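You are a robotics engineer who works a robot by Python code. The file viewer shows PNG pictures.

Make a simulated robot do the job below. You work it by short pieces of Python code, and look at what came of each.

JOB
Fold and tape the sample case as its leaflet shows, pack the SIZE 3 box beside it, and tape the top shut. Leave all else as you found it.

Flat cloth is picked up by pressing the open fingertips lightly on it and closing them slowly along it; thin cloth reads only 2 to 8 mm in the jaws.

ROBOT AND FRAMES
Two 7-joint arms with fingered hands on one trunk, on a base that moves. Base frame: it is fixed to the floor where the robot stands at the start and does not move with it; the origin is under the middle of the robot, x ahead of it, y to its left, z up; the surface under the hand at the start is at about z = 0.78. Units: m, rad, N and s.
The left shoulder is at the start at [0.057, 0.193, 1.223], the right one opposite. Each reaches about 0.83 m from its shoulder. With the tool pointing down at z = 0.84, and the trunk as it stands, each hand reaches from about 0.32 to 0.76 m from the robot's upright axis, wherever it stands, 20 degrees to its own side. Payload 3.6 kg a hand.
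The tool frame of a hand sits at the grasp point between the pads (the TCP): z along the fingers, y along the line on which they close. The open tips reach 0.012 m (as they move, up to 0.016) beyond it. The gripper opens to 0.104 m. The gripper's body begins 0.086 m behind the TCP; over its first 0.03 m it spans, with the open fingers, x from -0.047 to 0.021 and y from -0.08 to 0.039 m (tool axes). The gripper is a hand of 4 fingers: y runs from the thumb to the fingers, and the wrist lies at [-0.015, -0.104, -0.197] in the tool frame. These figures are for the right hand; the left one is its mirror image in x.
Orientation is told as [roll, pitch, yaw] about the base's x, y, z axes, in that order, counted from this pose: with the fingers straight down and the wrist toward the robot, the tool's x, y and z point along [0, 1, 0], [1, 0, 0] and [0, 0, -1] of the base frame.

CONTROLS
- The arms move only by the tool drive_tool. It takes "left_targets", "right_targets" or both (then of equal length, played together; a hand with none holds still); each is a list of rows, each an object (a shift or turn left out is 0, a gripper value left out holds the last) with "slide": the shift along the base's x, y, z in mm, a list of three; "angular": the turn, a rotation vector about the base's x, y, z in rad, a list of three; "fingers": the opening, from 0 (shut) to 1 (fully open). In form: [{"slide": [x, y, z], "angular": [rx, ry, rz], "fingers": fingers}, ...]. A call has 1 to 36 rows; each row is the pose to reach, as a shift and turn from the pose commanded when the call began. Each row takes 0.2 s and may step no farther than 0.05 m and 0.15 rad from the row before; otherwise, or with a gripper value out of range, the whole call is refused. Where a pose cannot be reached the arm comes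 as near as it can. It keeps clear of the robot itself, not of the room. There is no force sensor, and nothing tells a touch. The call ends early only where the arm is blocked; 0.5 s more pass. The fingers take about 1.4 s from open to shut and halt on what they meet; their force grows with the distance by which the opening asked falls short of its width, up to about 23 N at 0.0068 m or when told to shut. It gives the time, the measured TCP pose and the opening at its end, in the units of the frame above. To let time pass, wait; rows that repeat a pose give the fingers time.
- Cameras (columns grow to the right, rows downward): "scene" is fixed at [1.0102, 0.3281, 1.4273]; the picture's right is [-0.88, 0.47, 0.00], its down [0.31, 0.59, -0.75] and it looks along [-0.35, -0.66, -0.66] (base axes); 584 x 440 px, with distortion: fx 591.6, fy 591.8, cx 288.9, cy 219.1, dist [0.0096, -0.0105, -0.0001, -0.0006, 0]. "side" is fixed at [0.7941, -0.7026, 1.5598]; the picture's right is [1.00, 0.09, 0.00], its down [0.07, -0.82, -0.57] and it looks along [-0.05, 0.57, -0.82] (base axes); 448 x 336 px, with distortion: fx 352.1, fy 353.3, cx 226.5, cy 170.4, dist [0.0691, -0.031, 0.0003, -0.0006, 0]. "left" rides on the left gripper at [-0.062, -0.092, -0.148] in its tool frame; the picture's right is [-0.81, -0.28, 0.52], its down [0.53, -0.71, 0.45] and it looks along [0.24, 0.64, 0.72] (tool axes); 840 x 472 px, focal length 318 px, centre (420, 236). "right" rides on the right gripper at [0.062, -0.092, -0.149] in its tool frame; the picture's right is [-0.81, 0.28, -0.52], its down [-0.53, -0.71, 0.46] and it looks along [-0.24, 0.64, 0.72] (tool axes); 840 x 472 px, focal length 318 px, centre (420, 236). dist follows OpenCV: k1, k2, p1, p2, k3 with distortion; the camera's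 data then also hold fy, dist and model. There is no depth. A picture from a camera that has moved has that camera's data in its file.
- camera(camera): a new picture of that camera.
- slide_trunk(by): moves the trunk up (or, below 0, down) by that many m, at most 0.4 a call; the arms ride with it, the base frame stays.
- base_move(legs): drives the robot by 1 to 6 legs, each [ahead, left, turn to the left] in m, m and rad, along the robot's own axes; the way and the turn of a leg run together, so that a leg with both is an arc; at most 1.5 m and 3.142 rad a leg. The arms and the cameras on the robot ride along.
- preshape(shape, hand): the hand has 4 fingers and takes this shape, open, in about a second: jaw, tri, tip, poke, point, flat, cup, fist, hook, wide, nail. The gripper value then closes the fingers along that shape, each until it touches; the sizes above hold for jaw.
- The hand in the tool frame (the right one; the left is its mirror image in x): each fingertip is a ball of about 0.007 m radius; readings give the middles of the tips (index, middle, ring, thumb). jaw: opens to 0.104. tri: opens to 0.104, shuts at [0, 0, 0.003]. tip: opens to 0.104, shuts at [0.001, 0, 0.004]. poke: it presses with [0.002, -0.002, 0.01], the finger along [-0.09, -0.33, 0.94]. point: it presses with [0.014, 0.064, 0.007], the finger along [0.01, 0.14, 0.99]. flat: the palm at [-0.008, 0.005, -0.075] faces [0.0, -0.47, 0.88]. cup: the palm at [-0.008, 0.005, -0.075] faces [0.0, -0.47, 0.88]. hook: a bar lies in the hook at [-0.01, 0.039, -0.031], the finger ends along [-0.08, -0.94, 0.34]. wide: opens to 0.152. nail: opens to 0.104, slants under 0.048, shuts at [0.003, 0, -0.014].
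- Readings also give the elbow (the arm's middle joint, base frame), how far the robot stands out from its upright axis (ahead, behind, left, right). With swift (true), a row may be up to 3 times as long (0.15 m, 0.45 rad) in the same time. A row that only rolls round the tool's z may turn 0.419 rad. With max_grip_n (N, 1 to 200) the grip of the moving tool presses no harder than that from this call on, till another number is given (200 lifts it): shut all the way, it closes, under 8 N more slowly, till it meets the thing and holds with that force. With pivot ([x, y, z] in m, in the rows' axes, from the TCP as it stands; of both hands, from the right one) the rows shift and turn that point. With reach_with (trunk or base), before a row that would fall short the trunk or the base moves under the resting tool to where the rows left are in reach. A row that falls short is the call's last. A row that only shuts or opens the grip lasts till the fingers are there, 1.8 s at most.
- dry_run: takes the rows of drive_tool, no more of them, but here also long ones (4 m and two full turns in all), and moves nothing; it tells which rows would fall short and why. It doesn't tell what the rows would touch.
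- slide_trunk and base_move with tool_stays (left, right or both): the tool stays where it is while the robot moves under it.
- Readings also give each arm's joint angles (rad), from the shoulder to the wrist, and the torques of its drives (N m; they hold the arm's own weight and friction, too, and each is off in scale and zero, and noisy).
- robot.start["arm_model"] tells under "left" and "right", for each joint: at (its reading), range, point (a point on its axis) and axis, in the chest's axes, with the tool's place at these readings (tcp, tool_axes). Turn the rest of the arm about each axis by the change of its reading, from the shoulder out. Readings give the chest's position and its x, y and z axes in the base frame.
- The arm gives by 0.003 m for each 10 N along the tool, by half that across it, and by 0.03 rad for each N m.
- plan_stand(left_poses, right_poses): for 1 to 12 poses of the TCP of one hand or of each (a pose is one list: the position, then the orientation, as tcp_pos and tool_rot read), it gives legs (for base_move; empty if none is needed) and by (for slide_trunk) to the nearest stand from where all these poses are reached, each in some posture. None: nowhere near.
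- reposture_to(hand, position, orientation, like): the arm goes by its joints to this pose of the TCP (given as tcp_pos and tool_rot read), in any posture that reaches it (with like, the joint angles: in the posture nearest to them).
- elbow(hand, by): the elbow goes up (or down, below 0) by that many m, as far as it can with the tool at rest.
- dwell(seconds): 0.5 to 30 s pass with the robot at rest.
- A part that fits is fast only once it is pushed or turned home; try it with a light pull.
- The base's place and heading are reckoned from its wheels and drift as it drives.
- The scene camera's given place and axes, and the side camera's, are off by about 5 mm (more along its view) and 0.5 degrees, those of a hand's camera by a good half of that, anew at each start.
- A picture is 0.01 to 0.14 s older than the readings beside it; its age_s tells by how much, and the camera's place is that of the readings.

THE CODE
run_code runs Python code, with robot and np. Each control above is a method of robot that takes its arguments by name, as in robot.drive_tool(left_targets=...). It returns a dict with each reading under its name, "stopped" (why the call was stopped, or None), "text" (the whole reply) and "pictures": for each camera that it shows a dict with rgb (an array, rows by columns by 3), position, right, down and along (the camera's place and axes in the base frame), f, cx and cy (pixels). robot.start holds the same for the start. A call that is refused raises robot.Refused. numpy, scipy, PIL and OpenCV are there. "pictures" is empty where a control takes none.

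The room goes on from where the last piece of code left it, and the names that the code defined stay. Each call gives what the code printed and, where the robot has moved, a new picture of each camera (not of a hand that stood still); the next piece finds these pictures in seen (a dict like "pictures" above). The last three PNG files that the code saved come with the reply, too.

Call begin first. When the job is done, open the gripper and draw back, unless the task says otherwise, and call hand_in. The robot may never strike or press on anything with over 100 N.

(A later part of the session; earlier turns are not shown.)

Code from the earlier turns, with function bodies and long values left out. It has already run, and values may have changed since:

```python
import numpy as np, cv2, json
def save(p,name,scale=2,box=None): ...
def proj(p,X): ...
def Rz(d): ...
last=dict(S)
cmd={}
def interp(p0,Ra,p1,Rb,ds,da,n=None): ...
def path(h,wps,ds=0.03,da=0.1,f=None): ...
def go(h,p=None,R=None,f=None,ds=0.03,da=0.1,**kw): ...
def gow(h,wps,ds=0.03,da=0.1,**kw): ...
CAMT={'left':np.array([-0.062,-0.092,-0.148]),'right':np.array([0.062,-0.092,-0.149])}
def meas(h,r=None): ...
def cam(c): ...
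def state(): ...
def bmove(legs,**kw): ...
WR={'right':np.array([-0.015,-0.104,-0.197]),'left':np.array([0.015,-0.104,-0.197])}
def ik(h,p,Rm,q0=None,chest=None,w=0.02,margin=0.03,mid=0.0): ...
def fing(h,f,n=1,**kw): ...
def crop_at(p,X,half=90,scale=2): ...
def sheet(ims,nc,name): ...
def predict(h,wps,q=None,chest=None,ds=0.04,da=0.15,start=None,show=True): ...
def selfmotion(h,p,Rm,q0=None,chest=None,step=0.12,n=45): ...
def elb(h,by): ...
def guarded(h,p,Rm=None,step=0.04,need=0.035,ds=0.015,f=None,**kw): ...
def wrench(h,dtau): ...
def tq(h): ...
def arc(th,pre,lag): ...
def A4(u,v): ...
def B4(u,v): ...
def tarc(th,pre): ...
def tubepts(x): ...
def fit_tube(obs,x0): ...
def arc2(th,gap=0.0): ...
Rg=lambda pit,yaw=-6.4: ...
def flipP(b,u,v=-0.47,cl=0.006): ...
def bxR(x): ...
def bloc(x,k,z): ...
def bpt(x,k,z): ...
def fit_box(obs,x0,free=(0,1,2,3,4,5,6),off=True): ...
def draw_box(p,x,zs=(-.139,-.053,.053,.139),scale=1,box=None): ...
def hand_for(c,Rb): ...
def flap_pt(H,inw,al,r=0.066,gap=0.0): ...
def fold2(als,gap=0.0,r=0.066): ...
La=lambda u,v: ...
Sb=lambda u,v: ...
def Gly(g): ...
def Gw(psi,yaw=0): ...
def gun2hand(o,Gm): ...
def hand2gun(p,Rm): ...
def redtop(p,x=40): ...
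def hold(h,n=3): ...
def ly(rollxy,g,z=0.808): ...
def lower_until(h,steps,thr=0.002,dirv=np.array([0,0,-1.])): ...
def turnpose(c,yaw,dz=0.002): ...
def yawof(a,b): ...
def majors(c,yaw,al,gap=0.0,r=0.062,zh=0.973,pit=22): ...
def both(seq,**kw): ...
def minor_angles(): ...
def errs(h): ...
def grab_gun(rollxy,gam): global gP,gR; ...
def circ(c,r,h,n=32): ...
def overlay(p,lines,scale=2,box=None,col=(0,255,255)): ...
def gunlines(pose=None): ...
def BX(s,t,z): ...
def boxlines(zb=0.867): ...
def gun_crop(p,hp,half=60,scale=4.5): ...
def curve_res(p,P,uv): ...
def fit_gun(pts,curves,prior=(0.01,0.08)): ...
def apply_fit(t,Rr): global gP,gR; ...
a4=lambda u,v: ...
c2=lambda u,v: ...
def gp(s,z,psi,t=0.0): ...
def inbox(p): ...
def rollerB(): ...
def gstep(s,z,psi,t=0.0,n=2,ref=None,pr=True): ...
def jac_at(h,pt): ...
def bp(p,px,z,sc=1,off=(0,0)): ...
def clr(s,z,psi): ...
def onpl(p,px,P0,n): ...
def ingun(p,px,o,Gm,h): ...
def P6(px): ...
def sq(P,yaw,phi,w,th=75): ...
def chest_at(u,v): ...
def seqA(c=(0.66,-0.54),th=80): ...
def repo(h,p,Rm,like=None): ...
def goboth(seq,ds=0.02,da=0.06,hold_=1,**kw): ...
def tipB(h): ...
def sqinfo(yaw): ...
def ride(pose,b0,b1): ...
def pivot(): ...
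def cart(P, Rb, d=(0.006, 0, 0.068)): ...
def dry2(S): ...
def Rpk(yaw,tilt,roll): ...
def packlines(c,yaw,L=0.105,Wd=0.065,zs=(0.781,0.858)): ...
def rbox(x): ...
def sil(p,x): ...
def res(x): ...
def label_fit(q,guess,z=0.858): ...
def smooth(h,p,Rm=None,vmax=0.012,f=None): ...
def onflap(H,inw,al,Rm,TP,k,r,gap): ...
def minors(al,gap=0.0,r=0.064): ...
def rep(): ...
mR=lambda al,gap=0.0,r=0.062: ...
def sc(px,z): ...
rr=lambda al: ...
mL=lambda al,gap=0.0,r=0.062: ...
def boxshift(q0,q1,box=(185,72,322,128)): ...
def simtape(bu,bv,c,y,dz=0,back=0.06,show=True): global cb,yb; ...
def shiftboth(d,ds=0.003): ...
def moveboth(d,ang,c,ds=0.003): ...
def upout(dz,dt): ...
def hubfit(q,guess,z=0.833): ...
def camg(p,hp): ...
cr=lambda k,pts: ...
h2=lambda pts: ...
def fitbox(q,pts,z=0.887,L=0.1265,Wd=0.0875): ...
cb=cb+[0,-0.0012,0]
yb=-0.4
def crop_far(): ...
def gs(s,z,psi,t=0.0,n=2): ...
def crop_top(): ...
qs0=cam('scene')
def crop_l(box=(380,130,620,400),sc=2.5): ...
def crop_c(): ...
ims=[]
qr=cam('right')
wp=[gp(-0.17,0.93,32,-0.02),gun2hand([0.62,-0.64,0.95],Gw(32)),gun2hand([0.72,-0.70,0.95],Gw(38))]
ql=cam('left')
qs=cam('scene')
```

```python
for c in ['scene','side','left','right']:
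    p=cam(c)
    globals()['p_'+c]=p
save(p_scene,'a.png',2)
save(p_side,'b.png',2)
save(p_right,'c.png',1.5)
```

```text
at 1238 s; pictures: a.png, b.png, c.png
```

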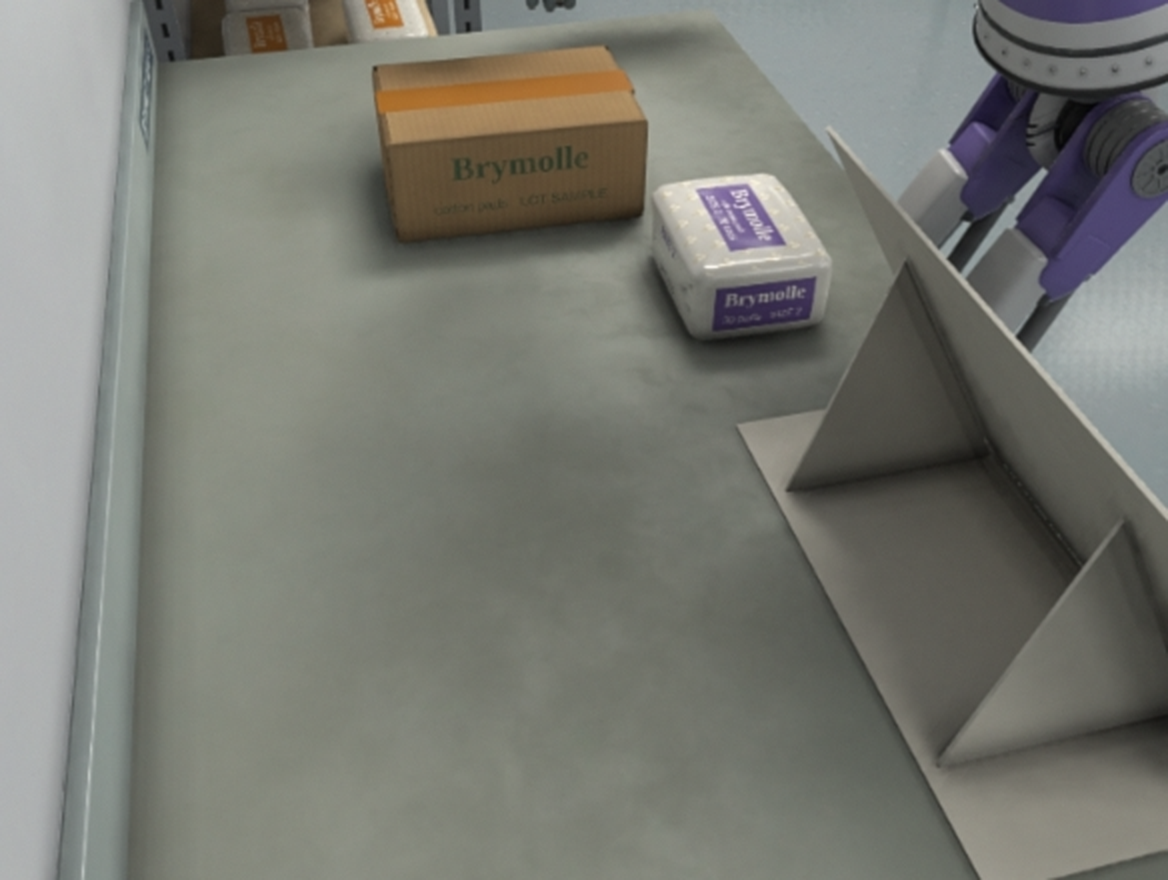

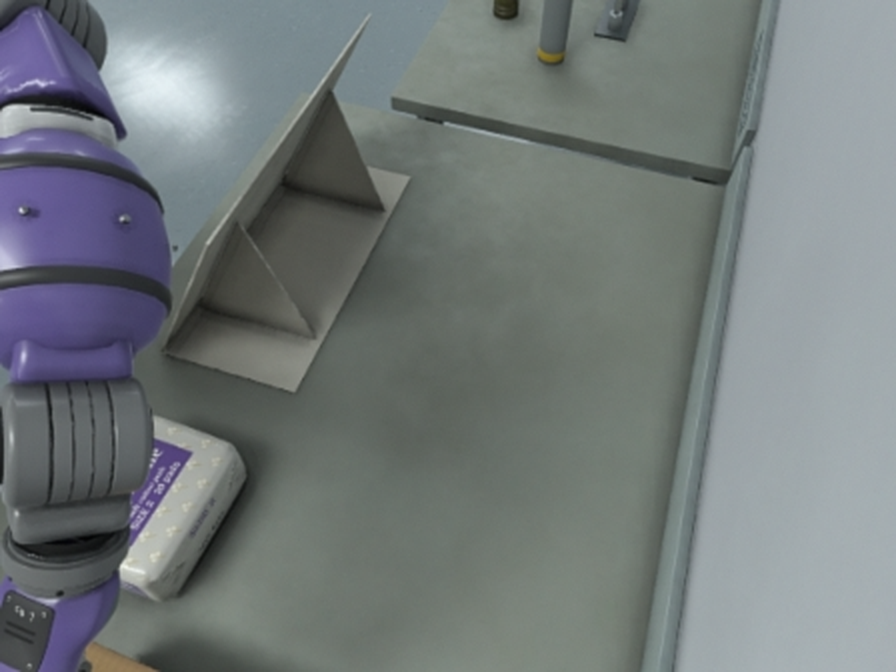

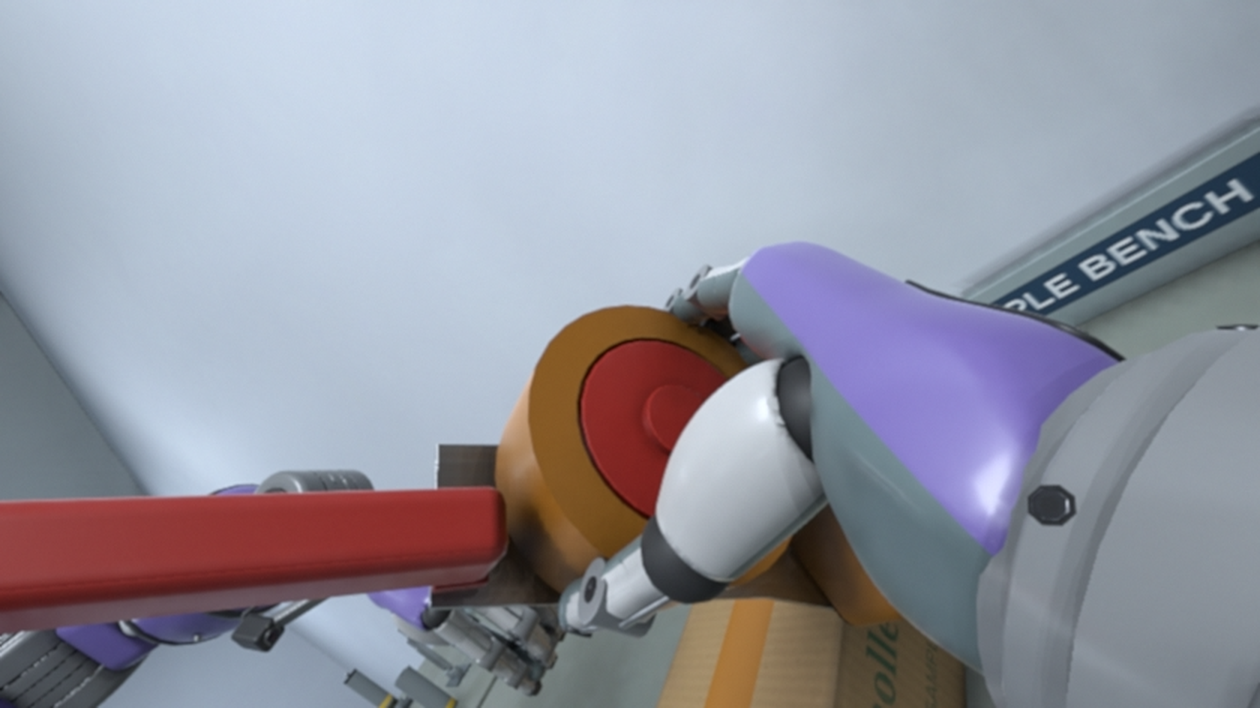

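```python
state()
save(p_left,'a.png',1.5)
save(p_scene,'b.png',6,(170,10,340,135))
print(CAMT, WR); print(cb,yb)
print({k:(np.round(v,3) if k!='rgb' else None) for k,v in p_left.items() if k in('position','right','down','along')})
```

```text
left [ 0.6612 -0.4701  1.0027] [ -0.3   0.1 -90.2] op 0.0 jaw q [ 2.19  0.57 -2.05  1.66  2.27 -0.73 -0.87] el [ 0.51 -0.15  1.29]
right [ 0.6963 -0.6952  1.0751] [ 92.5 -11.1  -1. ] op 0.1012 wide q [ 0.93  1.17 -0.93  1.6   0.28  0.7   2.33] el [ 0.33 -0.96  1.13]
t 1237.9 base [ 0.187  -0.4931  0.0016] chest [ 0.218  -0.4946  1.2458] bow 21.1 trunk [-0.466, 0.071]
{'left': array([-0.062, -0.092, -0.148]), 'right': array([ 0.062, -0.092, -0.149])} {'right': array([-0.015, -0.104, -0.197]), 'left': array([ 0.015, -0.104, -0.197])}
[ 0.7083 -0.5296  0.    ] -0.4
{'position': array([ 0.6  , -0.38 ,  1.152]), 'right': array([-0.812,  0.281, -0.511]), 'down': array([ 0.533,  0.713, -0.455]), 'along': array([ 0.237, -0.642, -0.729])}
at 1238 s; pictures: a.png, b.png
```

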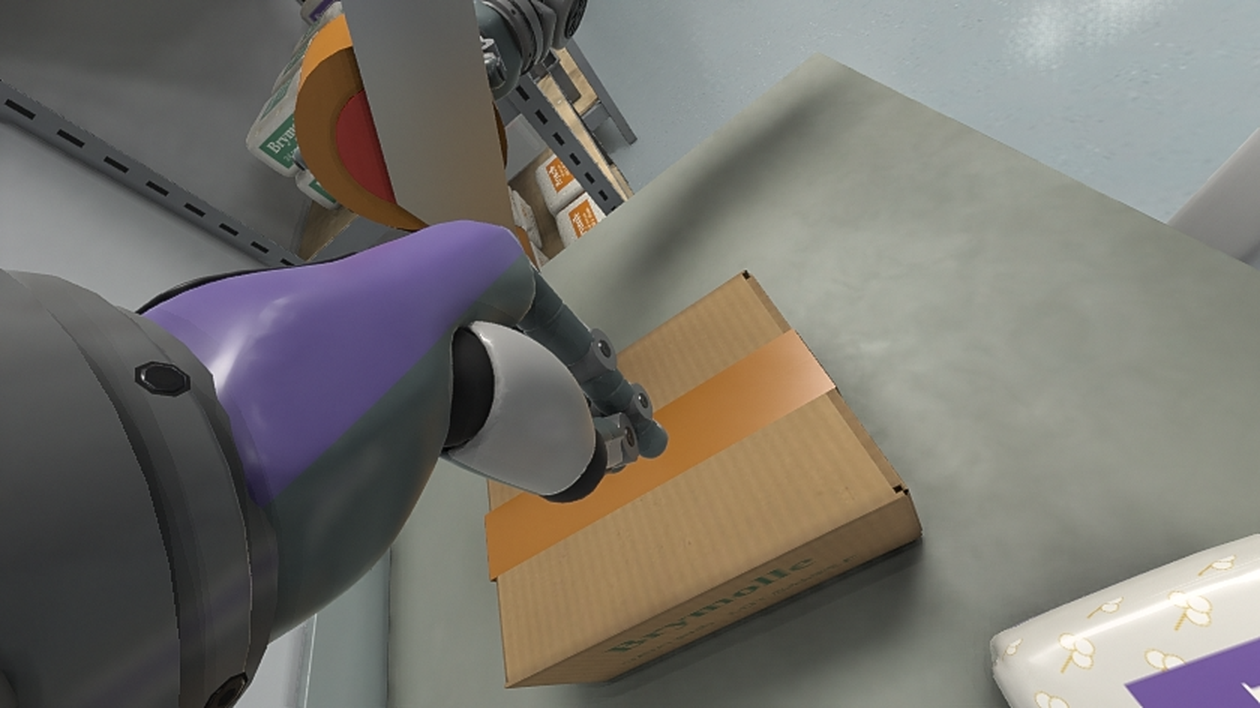

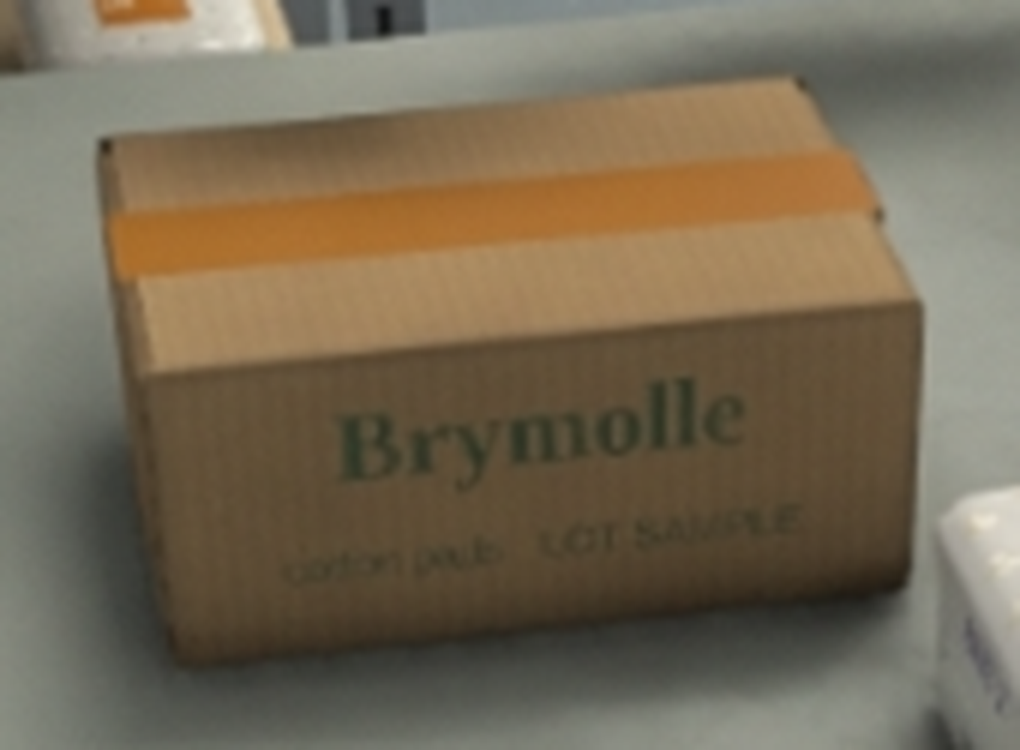

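```python
q=predict('left',[([0.50,-0.47,0.97],Rpk(0,15,0))])
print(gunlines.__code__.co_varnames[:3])
o,Gm=hand2gun(*meas('right')) if hand2gun.__code__.co_argcount==2 else hand2gun()
for l in gunlines(o,Gm): print(l.min(0).round(3),l.max(0).round(3))
```

```text
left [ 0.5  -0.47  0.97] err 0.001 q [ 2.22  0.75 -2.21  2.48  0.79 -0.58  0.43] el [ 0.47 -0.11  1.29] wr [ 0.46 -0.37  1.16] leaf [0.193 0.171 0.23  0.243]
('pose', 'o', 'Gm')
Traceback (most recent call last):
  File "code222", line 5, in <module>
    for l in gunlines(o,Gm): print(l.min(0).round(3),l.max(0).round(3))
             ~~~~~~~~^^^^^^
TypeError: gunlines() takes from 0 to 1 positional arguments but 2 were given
at 1238 s; pictures: none, as the robot has not moved
```

```python
A=np.vstack(gunlines()); print(A.min(0).round(3),A.max(0).round(3))
guarded('left',[0.50,-0.46,0.98],Rpk(0,15,0),ds=0.025)
p=cam('left'); save(p,'a.png',2)
print(proj(p,BX(-.128,0,0.835)))
```

```text
[ 0.559 -0.725  0.941] [ 0.756 -0.673  1.211]
GUARD [ 0.5  -0.46  0.98] [0.195 0.171 0.234 0.254] 0.00532322778392799
[[468.6777 300.2203]]
at 1242 s; pictures: scene, left, side, a.png
```

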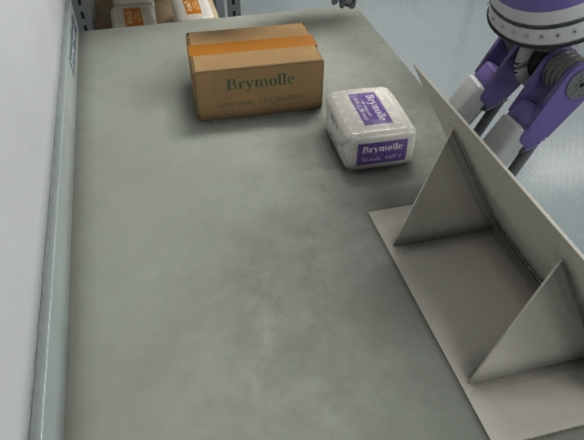

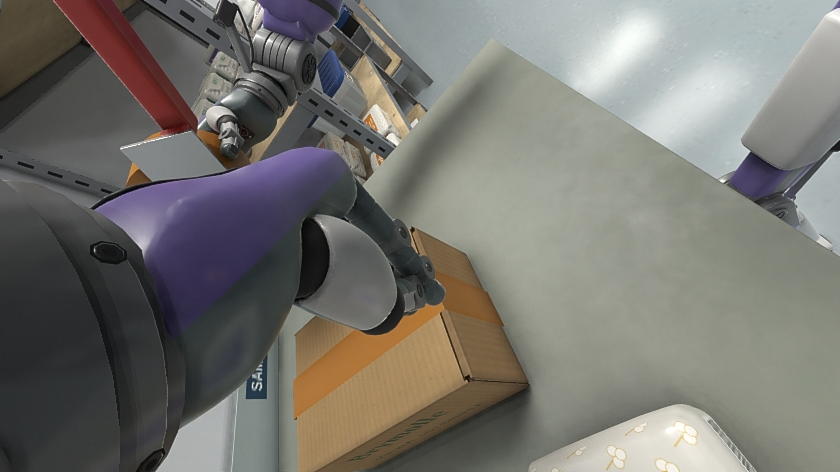

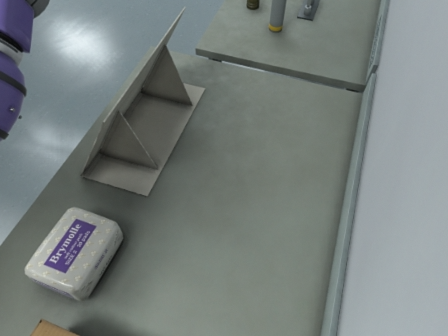

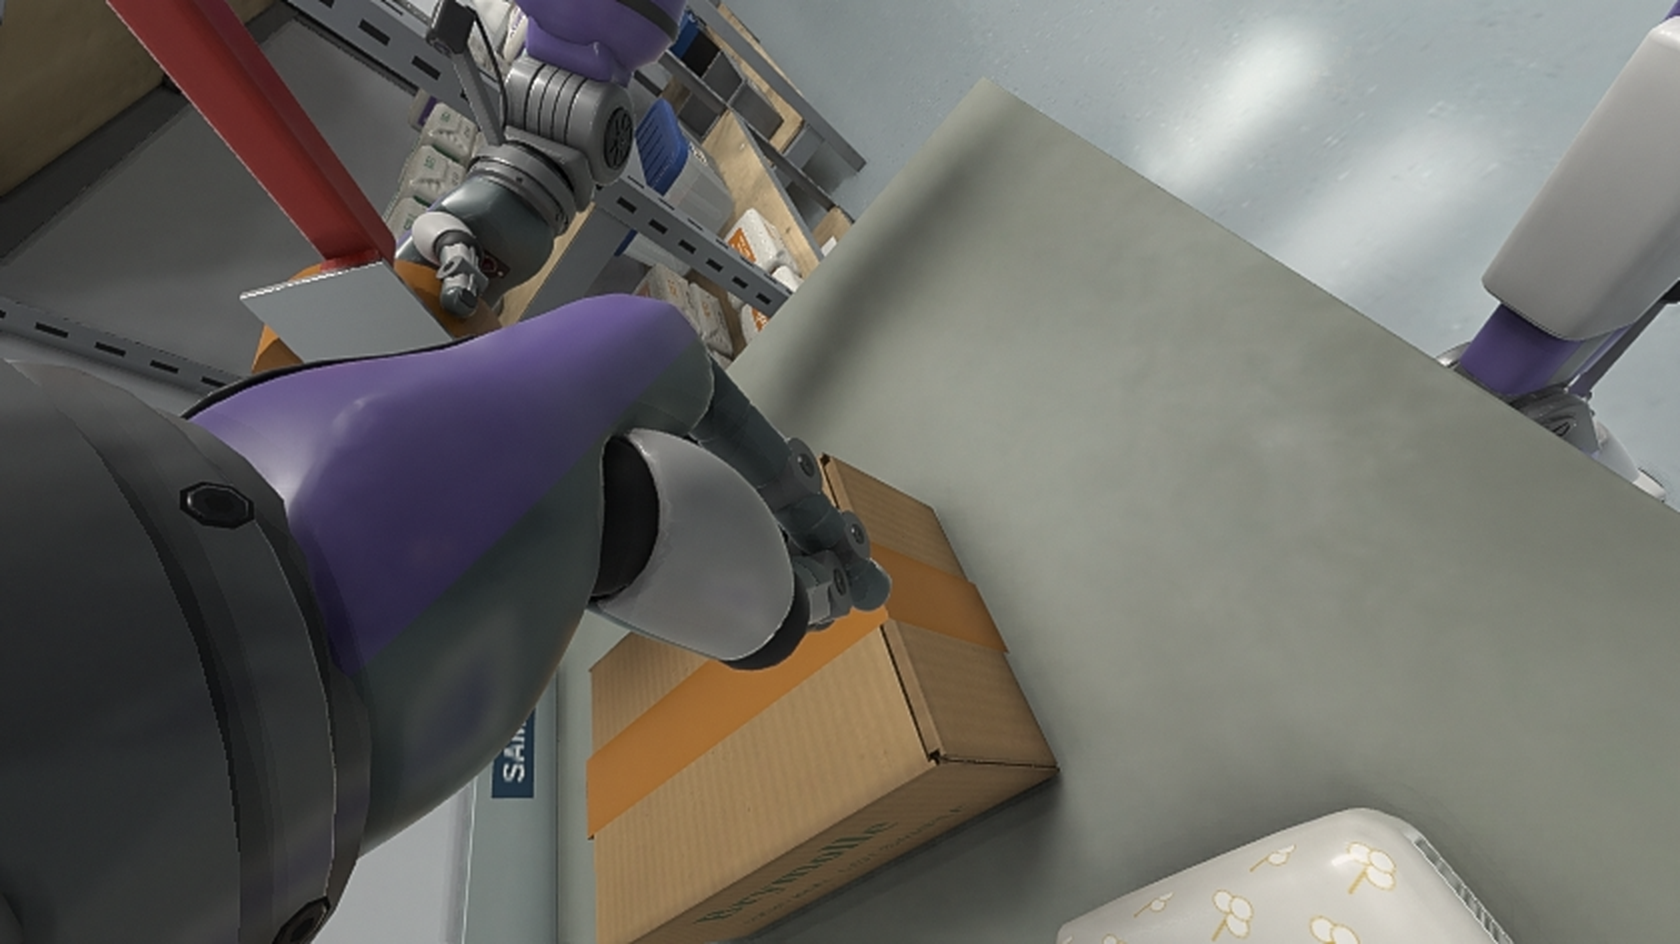

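```python
save(p,'a.png',10,(400,220,545,395))
for px in [(443,311),(503,326),(487,291)]:
    print(px,onpl(p,px,BX(-.128,0,0.8),Rz(yb)[:,0]))
state()
```

```text
(443, 311) [ 0.5805 -0.5038  0.8917]
(503, 326) [ 0.5805 -0.5067  0.7808]
(487, 291) [ 0.5801 -0.5558  0.7776]
left [ 0.5332 -0.465   0.9887] [ 12.1   0.1 -90.2] op 0.0 jaw q [ 2.27  0.78 -2.15  2.37  1.21 -0.53  0.09] el [ 0.46 -0.1   1.3 ]
right [ 0.6955 -0.695   1.0762] [ 92.4 -11.1  -1. ] op 0.1007 wide q [ 0.93  1.17 -0.92  1.61  0.28  0.7   2.33] el [ 0.33 -0.97  1.13]
t 1241.7 base [ 0.1869 -0.4931  0.0016] chest [ 0.219  -0.4942  1.2445] bow 21.3 trunk [-0.466, 0.071]
at 1242 s; pictures: a.png
```

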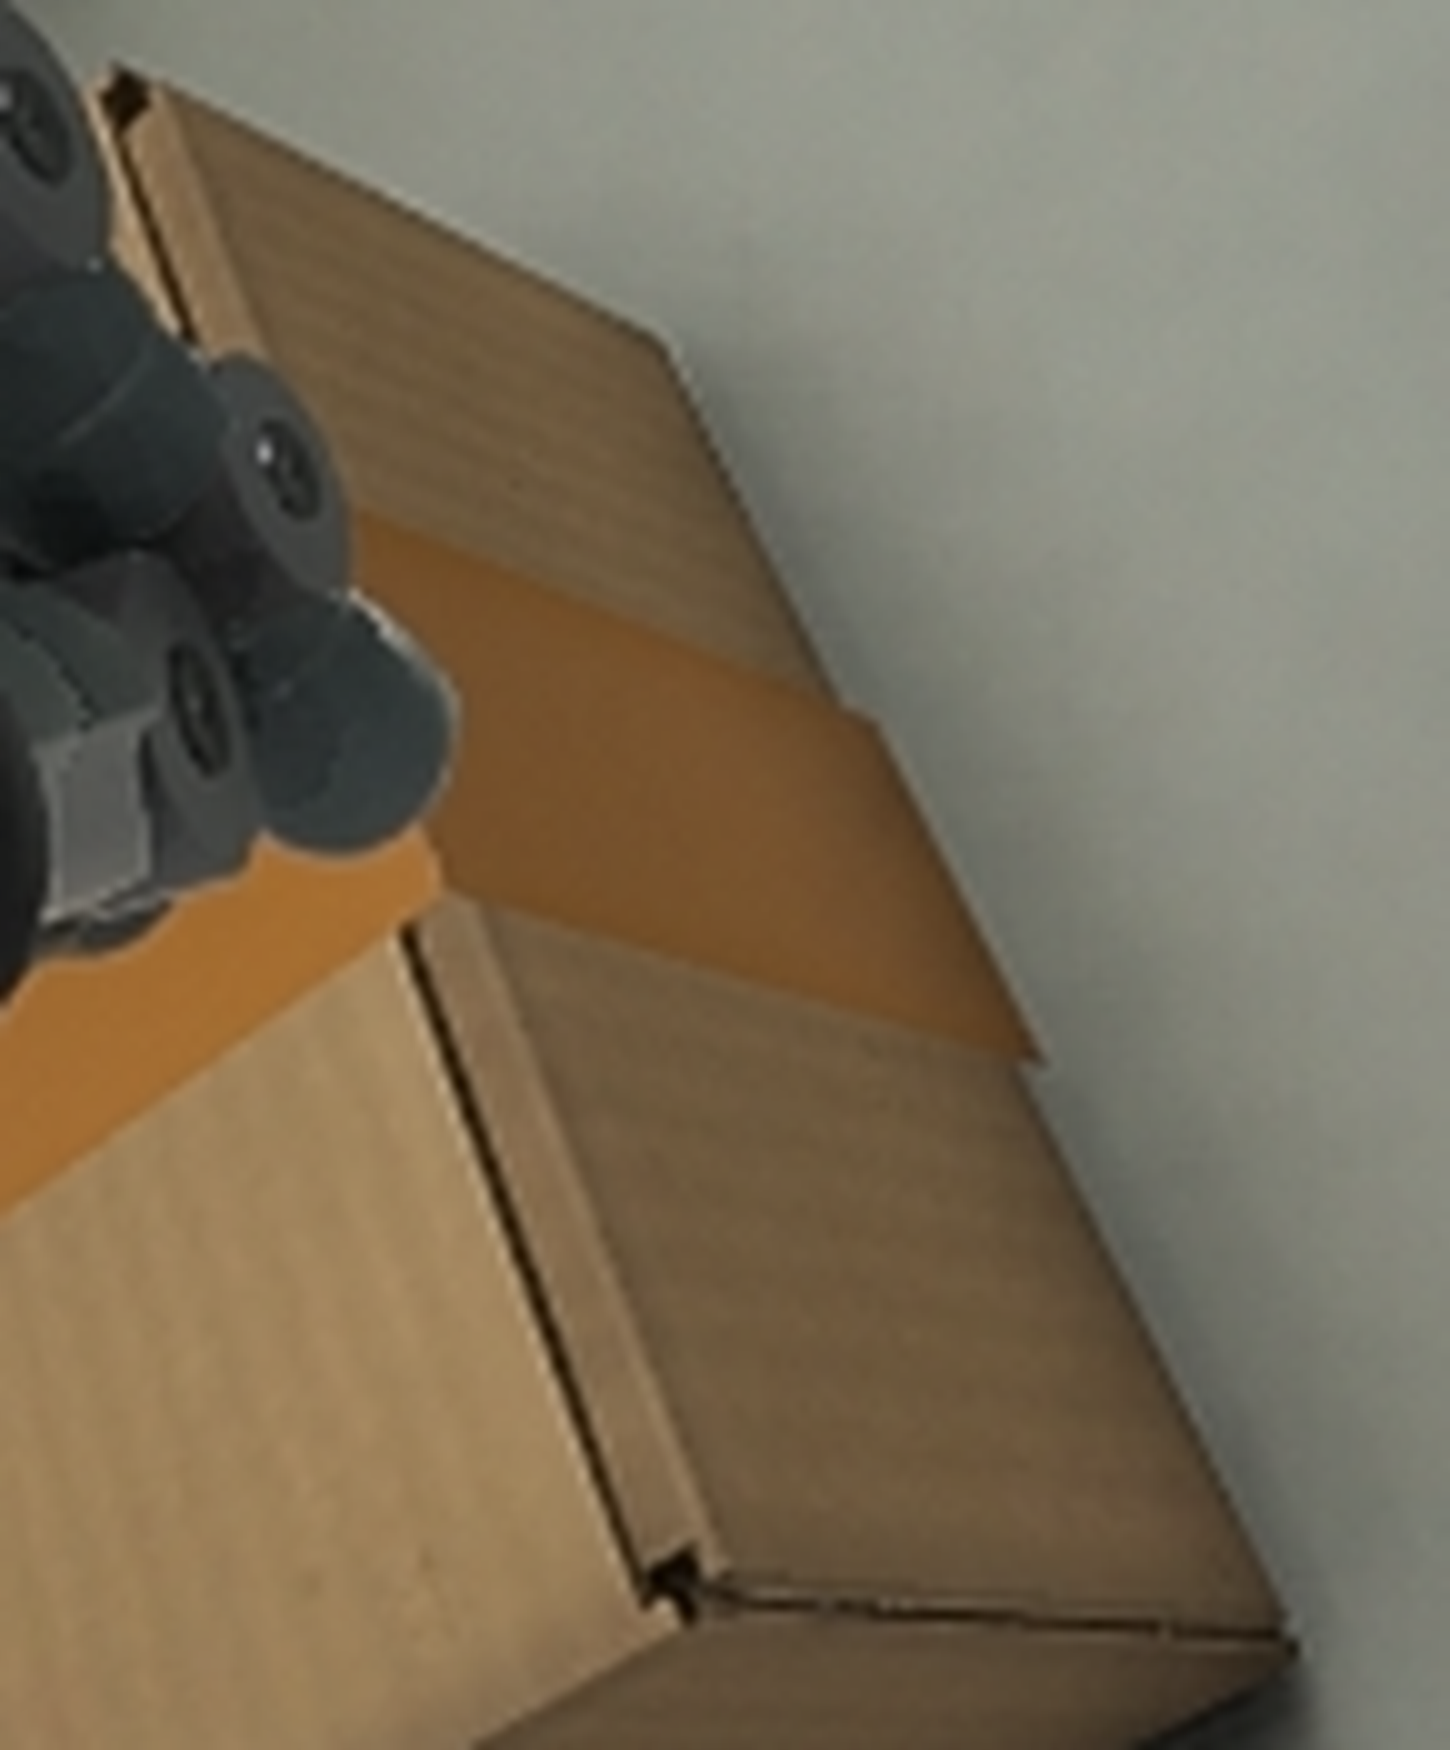

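```python
guarded('left',[0.62,-0.45,1.02],Rpk(0,0,0),ds=0.03)
bmove([[0.033,0.023,0.0]]); state()
CR=np.array([-0.81,-0.28,0.52]);CD=np.array([0.53,-0.71,0.45]);CA=np.array([0.24,0.64,0.72])
tgt=BX(.128,0,0.84); res=[]
q0=np.array(last['left_joint angles'])
for yaw in (-60,-30,0,30):
  for tilt in (-40,-25,-10,5):
    for roll in (-30,0,30):
      Rm=Rpk(yaw,tilt,roll)
      for cu in (0.96,0.93,0.90):
        for cv_ in (-0.33,-0.42):
          C=np.array([cu,cv_,1.12]); P=C-Rm@CAMT['left']
          d=Rm.T@(tgt-C); z=d@CA; x=420+318*d@CR/z; y=236+318*d@CD/z
          if z<0.05 or not(470<x<800 and 40<y<440 or 400<x<800 and 350<y<450): continue
          if P[2]<0.94: continue
          q,ep,er,el=ik('left',P,Rm,q0)
          res.append((ep+er*0.25,cu,cv_,yaw,tilt,roll,P.round(3),int(x),int(y),q.round(2)))
res.sort(key=lambda r:(round(r[0],2),-r[1]))
for r in res[:14]: print(r)
```

```text
left at [ 0.6211 -0.4512  1.0233] gap [0.19  0.173 0.244 0.241] q [ 2.25  0.73 -1.97  1.89  2.13 -0.77 -0.7 ]
left [ 0.6534 -0.4307  1.0244] [  0.    0.2 -90.4] op 0.0 jaw q [ 2.25  0.73 -1.97  1.89  2.13 -0.77 -0.69] el [ 0.51 -0.09  1.29]
right [ 0.7292 -0.6726  1.0758] [ 92.4 -11.1  -1.1] op 0.102 wide q [ 0.95  1.19 -0.91  1.64  0.29  0.68  2.33] el [ 0.36 -0.95  1.12]
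t 1245.8 base [ 0.2177 -0.4735  0.0086] chest [ 0.2551 -0.4717  1.2361] bow 22.3 trunk [-0.457, 0.079]
(np.float64(0.10106533072146402), 0.9, -0.33, 30, 5, 0, array([ 1.011, -0.372,  0.978]), 744, 134, array([ 1.84,  0.03, -1.66,  0.09,  2.29, -1.05, -1.21]))
(np.float64(0.10900780604532839), 0.9, -0.42, -60, 5, 0, array([ 0.858, -0.531,  0.978]), 515, 314, array([ 1.91, -0.2 , -1.79,  0.18,  2.36, -1.69, -2.25]))
(np.float64(0.11106664929297021), 0.9, -0.33, -30, 5, 0, array([ 0.919, -0.447,  0.978]), 488, 228, array([ 1.89, -0.06, -1.72,  0.12,  2.41, -1.57, -1.97]))
(np.float64(0.10714540424737493), 0.9, -0.33, 0, 5, -30, array([ 0.969, -0.484,  1.044]), 726, 338, array([ 1.85,  0.01, -1.44,  0.09,  2.65, -1.37, -1.72]))
(np.float64(0.1137191962916814), 0.9, -0.33, 0, 5, 0, array([ 0.975, -0.422,  0.978]), 584, 167, array([ 1.87, -0.02, -1.68,  0.09,  2.4 , -1.3 , -1.61]))
(np.float64(0.10964136092579738), 0.9, -0.33, 30, -10, 0, array([ 0.977, -0.392,  0.963]), 646, 213, array([ 1.83,  0.04, -1.71,  0.09,  2.44, -1.2 , -1.11]))
(np.float64(0.11225698425221425), 0.9, -0.42, 30, 5, 0, array([ 1.011, -0.462,  0.978]), 782, 243, array([ 1.83, -0.1 , -1.64,  0.09,  2.21, -0.98, -1.09]))
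(np.float64(0.11753223710822336), 0.9, -0.33, -30, 5, -30, array([ 0.883, -0.498,  1.044]), 595, 397, array([ 1.87,  0.01, -1.54,  0.17,  2.68, -1.69, -1.9 ]))
(np.float64(0.12454100784554496), 0.9, -0.33, 0, -25, -30, array([ 0.921, -0.484,  1.019]), 554, 419, array([ 1.81,  0.02, -1.54,  0.09,  2.77, -1.54, -1.29]))
(np.float64(0.11828048792567465), 0.9, -0.33, 0, -10, -30, array([ 0.947, -0.484,  1.028]), 639, 388, array([ 1.83,  0.02, -1.5 ,  0.09,  2.71, -1.45, -1.51]))
(np.float64(0.1177695459592826), 0.9, -0.33, 30, -40, 0, array([ 0.905, -0.433,  0.967]), 491, 306, array([ 1.79,  0.05, -1.74,  0.09,  2.7 , -1.5 , -0.86]))
(np.float64(0.12300581253270078), 0.9, -0.42, 30, -40, 0, array([ 0.905, -0.523,  0.967]), 482, 393, array([ 1.79, -0.08, -1.71,  0.09,  2.67, -1.4 , -0.78]))
(np.float64(0.11571327714615572), 0.9, -0.33, 30, -25, 0, array([ 0.94 , -0.413,  0.96 ]), 565, 267, array([ 1.82,  0.05, -1.74,  0.09,  2.58, -1.36, -0.99]))
(np.float64(0.12185154690793283), 0.9, -0.42, 30, -25, 0, array([ 0.94 , -0.503,  0.96 ]), 570, 357, array([ 1.81, -0.08, -1.7 ,  0.09,  2.53, -1.27, -0.9 ]))
at 1246 s; pictures: scene, right, left, side
```

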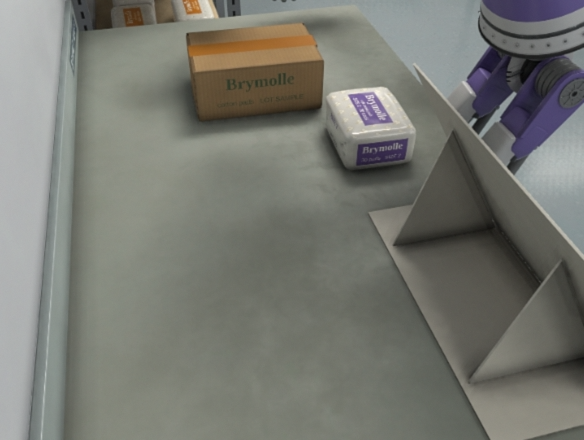

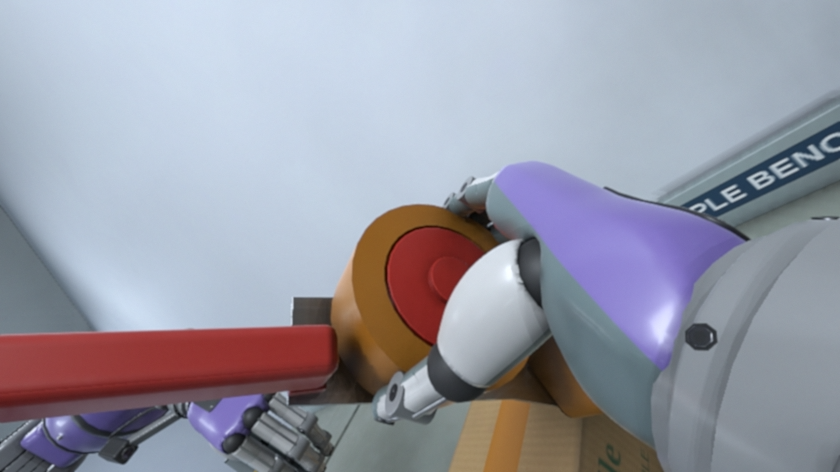

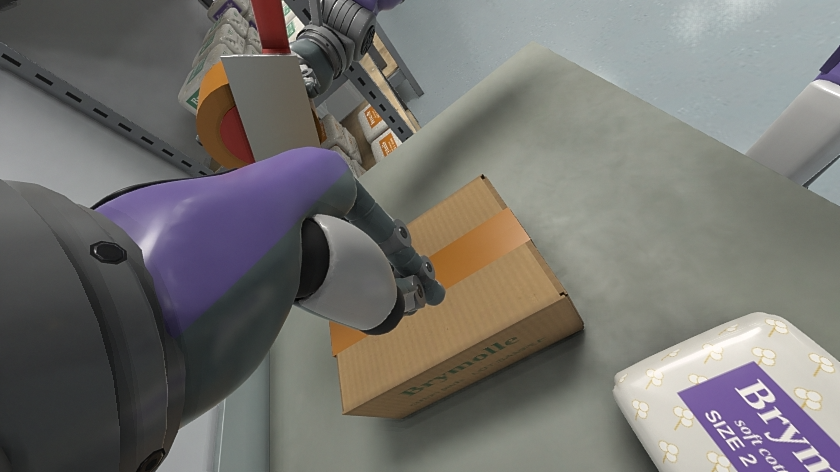

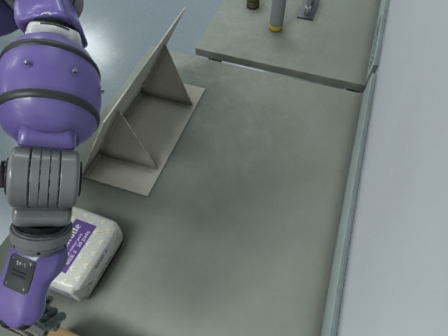

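```python
p=cam('scene')
save(p,'a.png',14,(178,25,222,128))
hsv=cv2.cvtColor(p['rgb'],cv2.COLOR_RGB2HSV)
s=np.clip((hsv[...,1].astype(float)-60)*2,0,255).astype(np.uint8)
save(np.dstack([s]*3),'b.png',14,(178,25,222,128))
for z in (0.889,0.87,0.85,0.835,0.82,0.80,0.783):
    o_=[]
    for t in (0.07,0,-0.07):
        x,y=proj(p,BX(.128,t,z))[0]; o_.append((round(x,1),round(y,1),int(cv2.getRectSubPix(hsv[...,1].astype(np.float32),(1,1),(x,y))[0,0])))
    print(z,o_)
```

```text
0.889 [(np.float64(192.4), np.float64(70.3), 101), (np.float64(188.9), np.float64(53.7), 153), (np.float64(185.8), np.float64(38.5), 50)]
0.87 [(np.float64(193.4), np.float64(79.3), 109), (np.float64(190.0), np.float64(62.6), 103), (np.float64(186.8), np.float64(47.2), 95)]
0.85 [(np.float64(194.5), np.float64(88.6), 105), (np.float64(191.1), np.float64(71.7), 101), (np.float64(187.9), np.float64(56.1), 80)]
0.835 [(np.float64(195.3), np.float64(95.5), 106), (np.float64(191.9), np.float64(78.4), 88), (np.float64(188.7), np.float64(62.6), 62)]
0.82 [(np.float64(196.1), np.float64(102.2), 102), (np.float64(192.6), np.float64(85.0), 96), (np.float64(189.4), np.float64(69.1), 58)]
0.8 [(np.float64(197.1), np.float64(111.0), 83), (np.float64(193.7), np.float64(93.6), 93), (np.float64(190.5), np.float64(77.6), 59)]
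0.783 [(np.float64(198.0), np.float64(118.4), 64), (np.float64(194.5), np.float64(100.8), 78), (np.float64(191.3), np.float64(84.6), 71)]
at 1246 s; pictures: a.png, b.png
```

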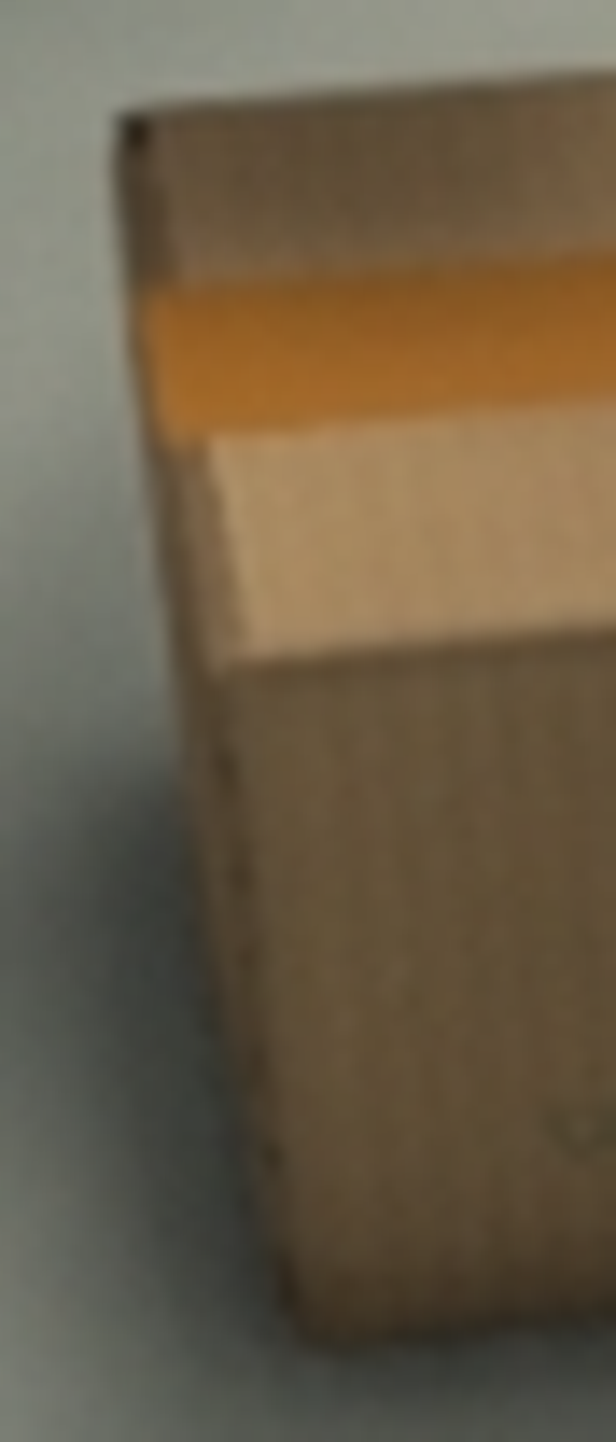

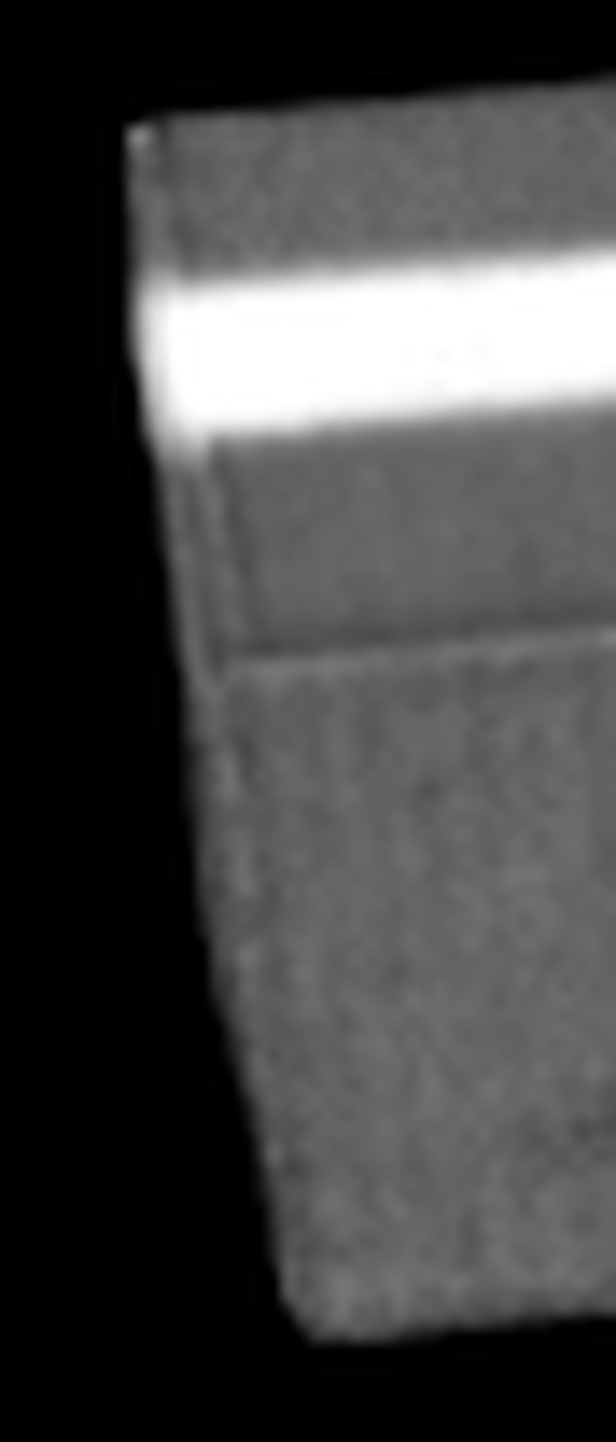

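```python
o,Gm=ly((0.751,-0.775),9)
wps=[gun2hand([0.76,-0.69,0.96],Gw(50)),gun2hand(o+[-0.03,0.01,0.15],Gm),gun2hand(o+[0,0,0.03],Gm),gun2hand(o,Gm)]
print(hand2gun(*meas('right'))[0],o)
q=predict('right',wps)
for a,b in path('right',wps,0.03,0.15)[0:0]: pass
P0,R0_=cmd['right']
for w in wps:
    for a,b in interp(P0,R0_,np.array(w[0]),w[1],0.04,0.25):
        A=np.vstack(gunlines((a,b)))
        near=A[(A[:,1]>-0.64)]
        print(a.round(3),'gun min',A.min(0).round(3),'max',A.max(0).round(3),'lowest over box',near[:,2].min().round(3) if len(near) else None)
    P0,R0_=np.array(w[0]),w[1]
```

```text
[ 0.754  -0.6763  0.9534] [ 0.8668 -0.8174  0.808 ]
right [ 0.7117 -0.6861  1.0751] err 0.000 q [ 0.83  1.18 -0.82  1.6   0.34  0.84  2.11] el [ 0.35 -0.94  1.11] wr [ 0.62 -0.88  1.01] leaf [0.574 0.697 0.534 0.683]
right [ 0.7182 -0.7684  0.9541] err 0.000 q [ 1.52  1.14 -1.2   1.46 -1.15  1.18  2.06] el [ 0.42 -0.93  1.17] wr [ 0.7  -0.88  1.15] leaf [0.574 0.72  0.544 0.698]
right [ 0.7482 -0.7784  0.8341] err 0.000 q [ 1.37  0.91 -1.23  1.04 -1.11  1.1   1.75] el [ 0.46 -0.89  1.12] wr [ 0.73 -0.89  1.03] leaf [0.574 0.711 0.633 0.699]
right [ 0.7482 -0.7784  0.8041] err 0.000 q [ 1.33  0.85 -1.23  0.94 -1.1   1.09  1.67] el [ 0.47 -0.88  1.1 ] wr [ 0.73 -0.89  1.  ] leaf [0.574 0.703 0.668 0.714]
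[ 0.712 -0.686  1.075] gun min [ 0.553 -0.716  0.948] max [ 0.772 -0.664  1.184] lowest over box None
[ 0.713 -0.698  1.058] gun min [ 0.545 -0.748  0.933] max [ 0.787 -0.665  1.157] lowest over box None
[ 0.714 -0.71   1.041] gun min [ 0.538 -0.775  0.924] max [ 0.802 -0.666  1.127] lowest over box None
[ 0.714 -0.721  1.023] gun min [ 0.534 -0.797  0.92 ] max [ 0.816 -0.669  1.095] lowest over box None
[ 0.715 -0.733  1.006] gun min [ 0.532 -0.812  0.919] max [ 0.828 -0.675  1.064] lowest over box None
[ 0.716 -0.745  0.989] gun min [ 0.534 -0.82   0.922] max [ 0.838 -0.684  1.039] lowest over box None
[ 0.717 -0.757  0.971] gun min [ 0.537 -0.823  0.927] max [ 0.845 -0.696  1.011] lowest over box None
[ 0.718 -0.768  0.954] gun min [ 0.541 -0.827  0.932] max [ 0.849 -0.71   0.984] lowest over box None
[ 0.726 -0.771  0.924] gun min [ 0.548 -0.83   0.902] max [ 0.856 -0.713  0.954] lowest over box None
[ 0.733 -0.773  0.894] gun min [ 0.556 -0.832  0.872] max [ 0.864 -0.715  0.924] lowest over box None
[ 0.741 -0.776  0.864] gun min [ 0.563 -0.835  0.842] max [ 0.871 -0.718  0.894] lowest over box None
[ 0.748 -0.778  0.834] gun min [ 0.571 -0.837  0.812] max [ 0.879 -0.72   0.864] lowest over box None
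[ 0.748 -0.778  0.804] gun min [ 0.571 -0.837  0.782] max [ 0.879 -0.72   0.834] lowest over box None
at 1246 s; pictures: none, as the robot has not moved
```

```python
r=gow('right',wps[:2],ds=0.025,da=0.08); print(r['stopped'],last['right_opening'])
r=gow('right',wps[2:3],ds=0.02); print(r['stopped'],last['right_opening']); state()
p=cam('left')
save(p,'a.png',2)
```

```text
right at [ 0.7166 -0.7673  0.9544] err mm [-1.6  1.1  0.3] deg [0.1 0.2 0.1] op 0.1014
None 0.1014
right at [ 0.7475 -0.7775  0.8338] err mm [-0.7  0.9 -0.3] deg [0.2 0.2 0.1] op 0.1018
None 0.1018
left [ 0.6531 -0.4303  1.0232] [  0.    0.2 -90.3] op 0.0 jaw q [ 2.25  0.73 -1.97  1.89  2.13 -0.77 -0.69] el [ 0.51 -0.09  1.29]
right [ 0.7475 -0.7775  0.8338] [ 2.3 -1.4 71.5] op 0.1018 wide q [ 1.35  0.9  -1.2   1.04 -1.13  1.12  1.76] el [ 0.46 -0.89  1.11]
t 1253.9 base [ 0.2179 -0.4734  0.0086] chest [ 0.2557 -0.4707  1.2358] bow 22.3 trunk [-0.457, 0.079]
at 1254 s; pictures: scene, right, side, a.png
```

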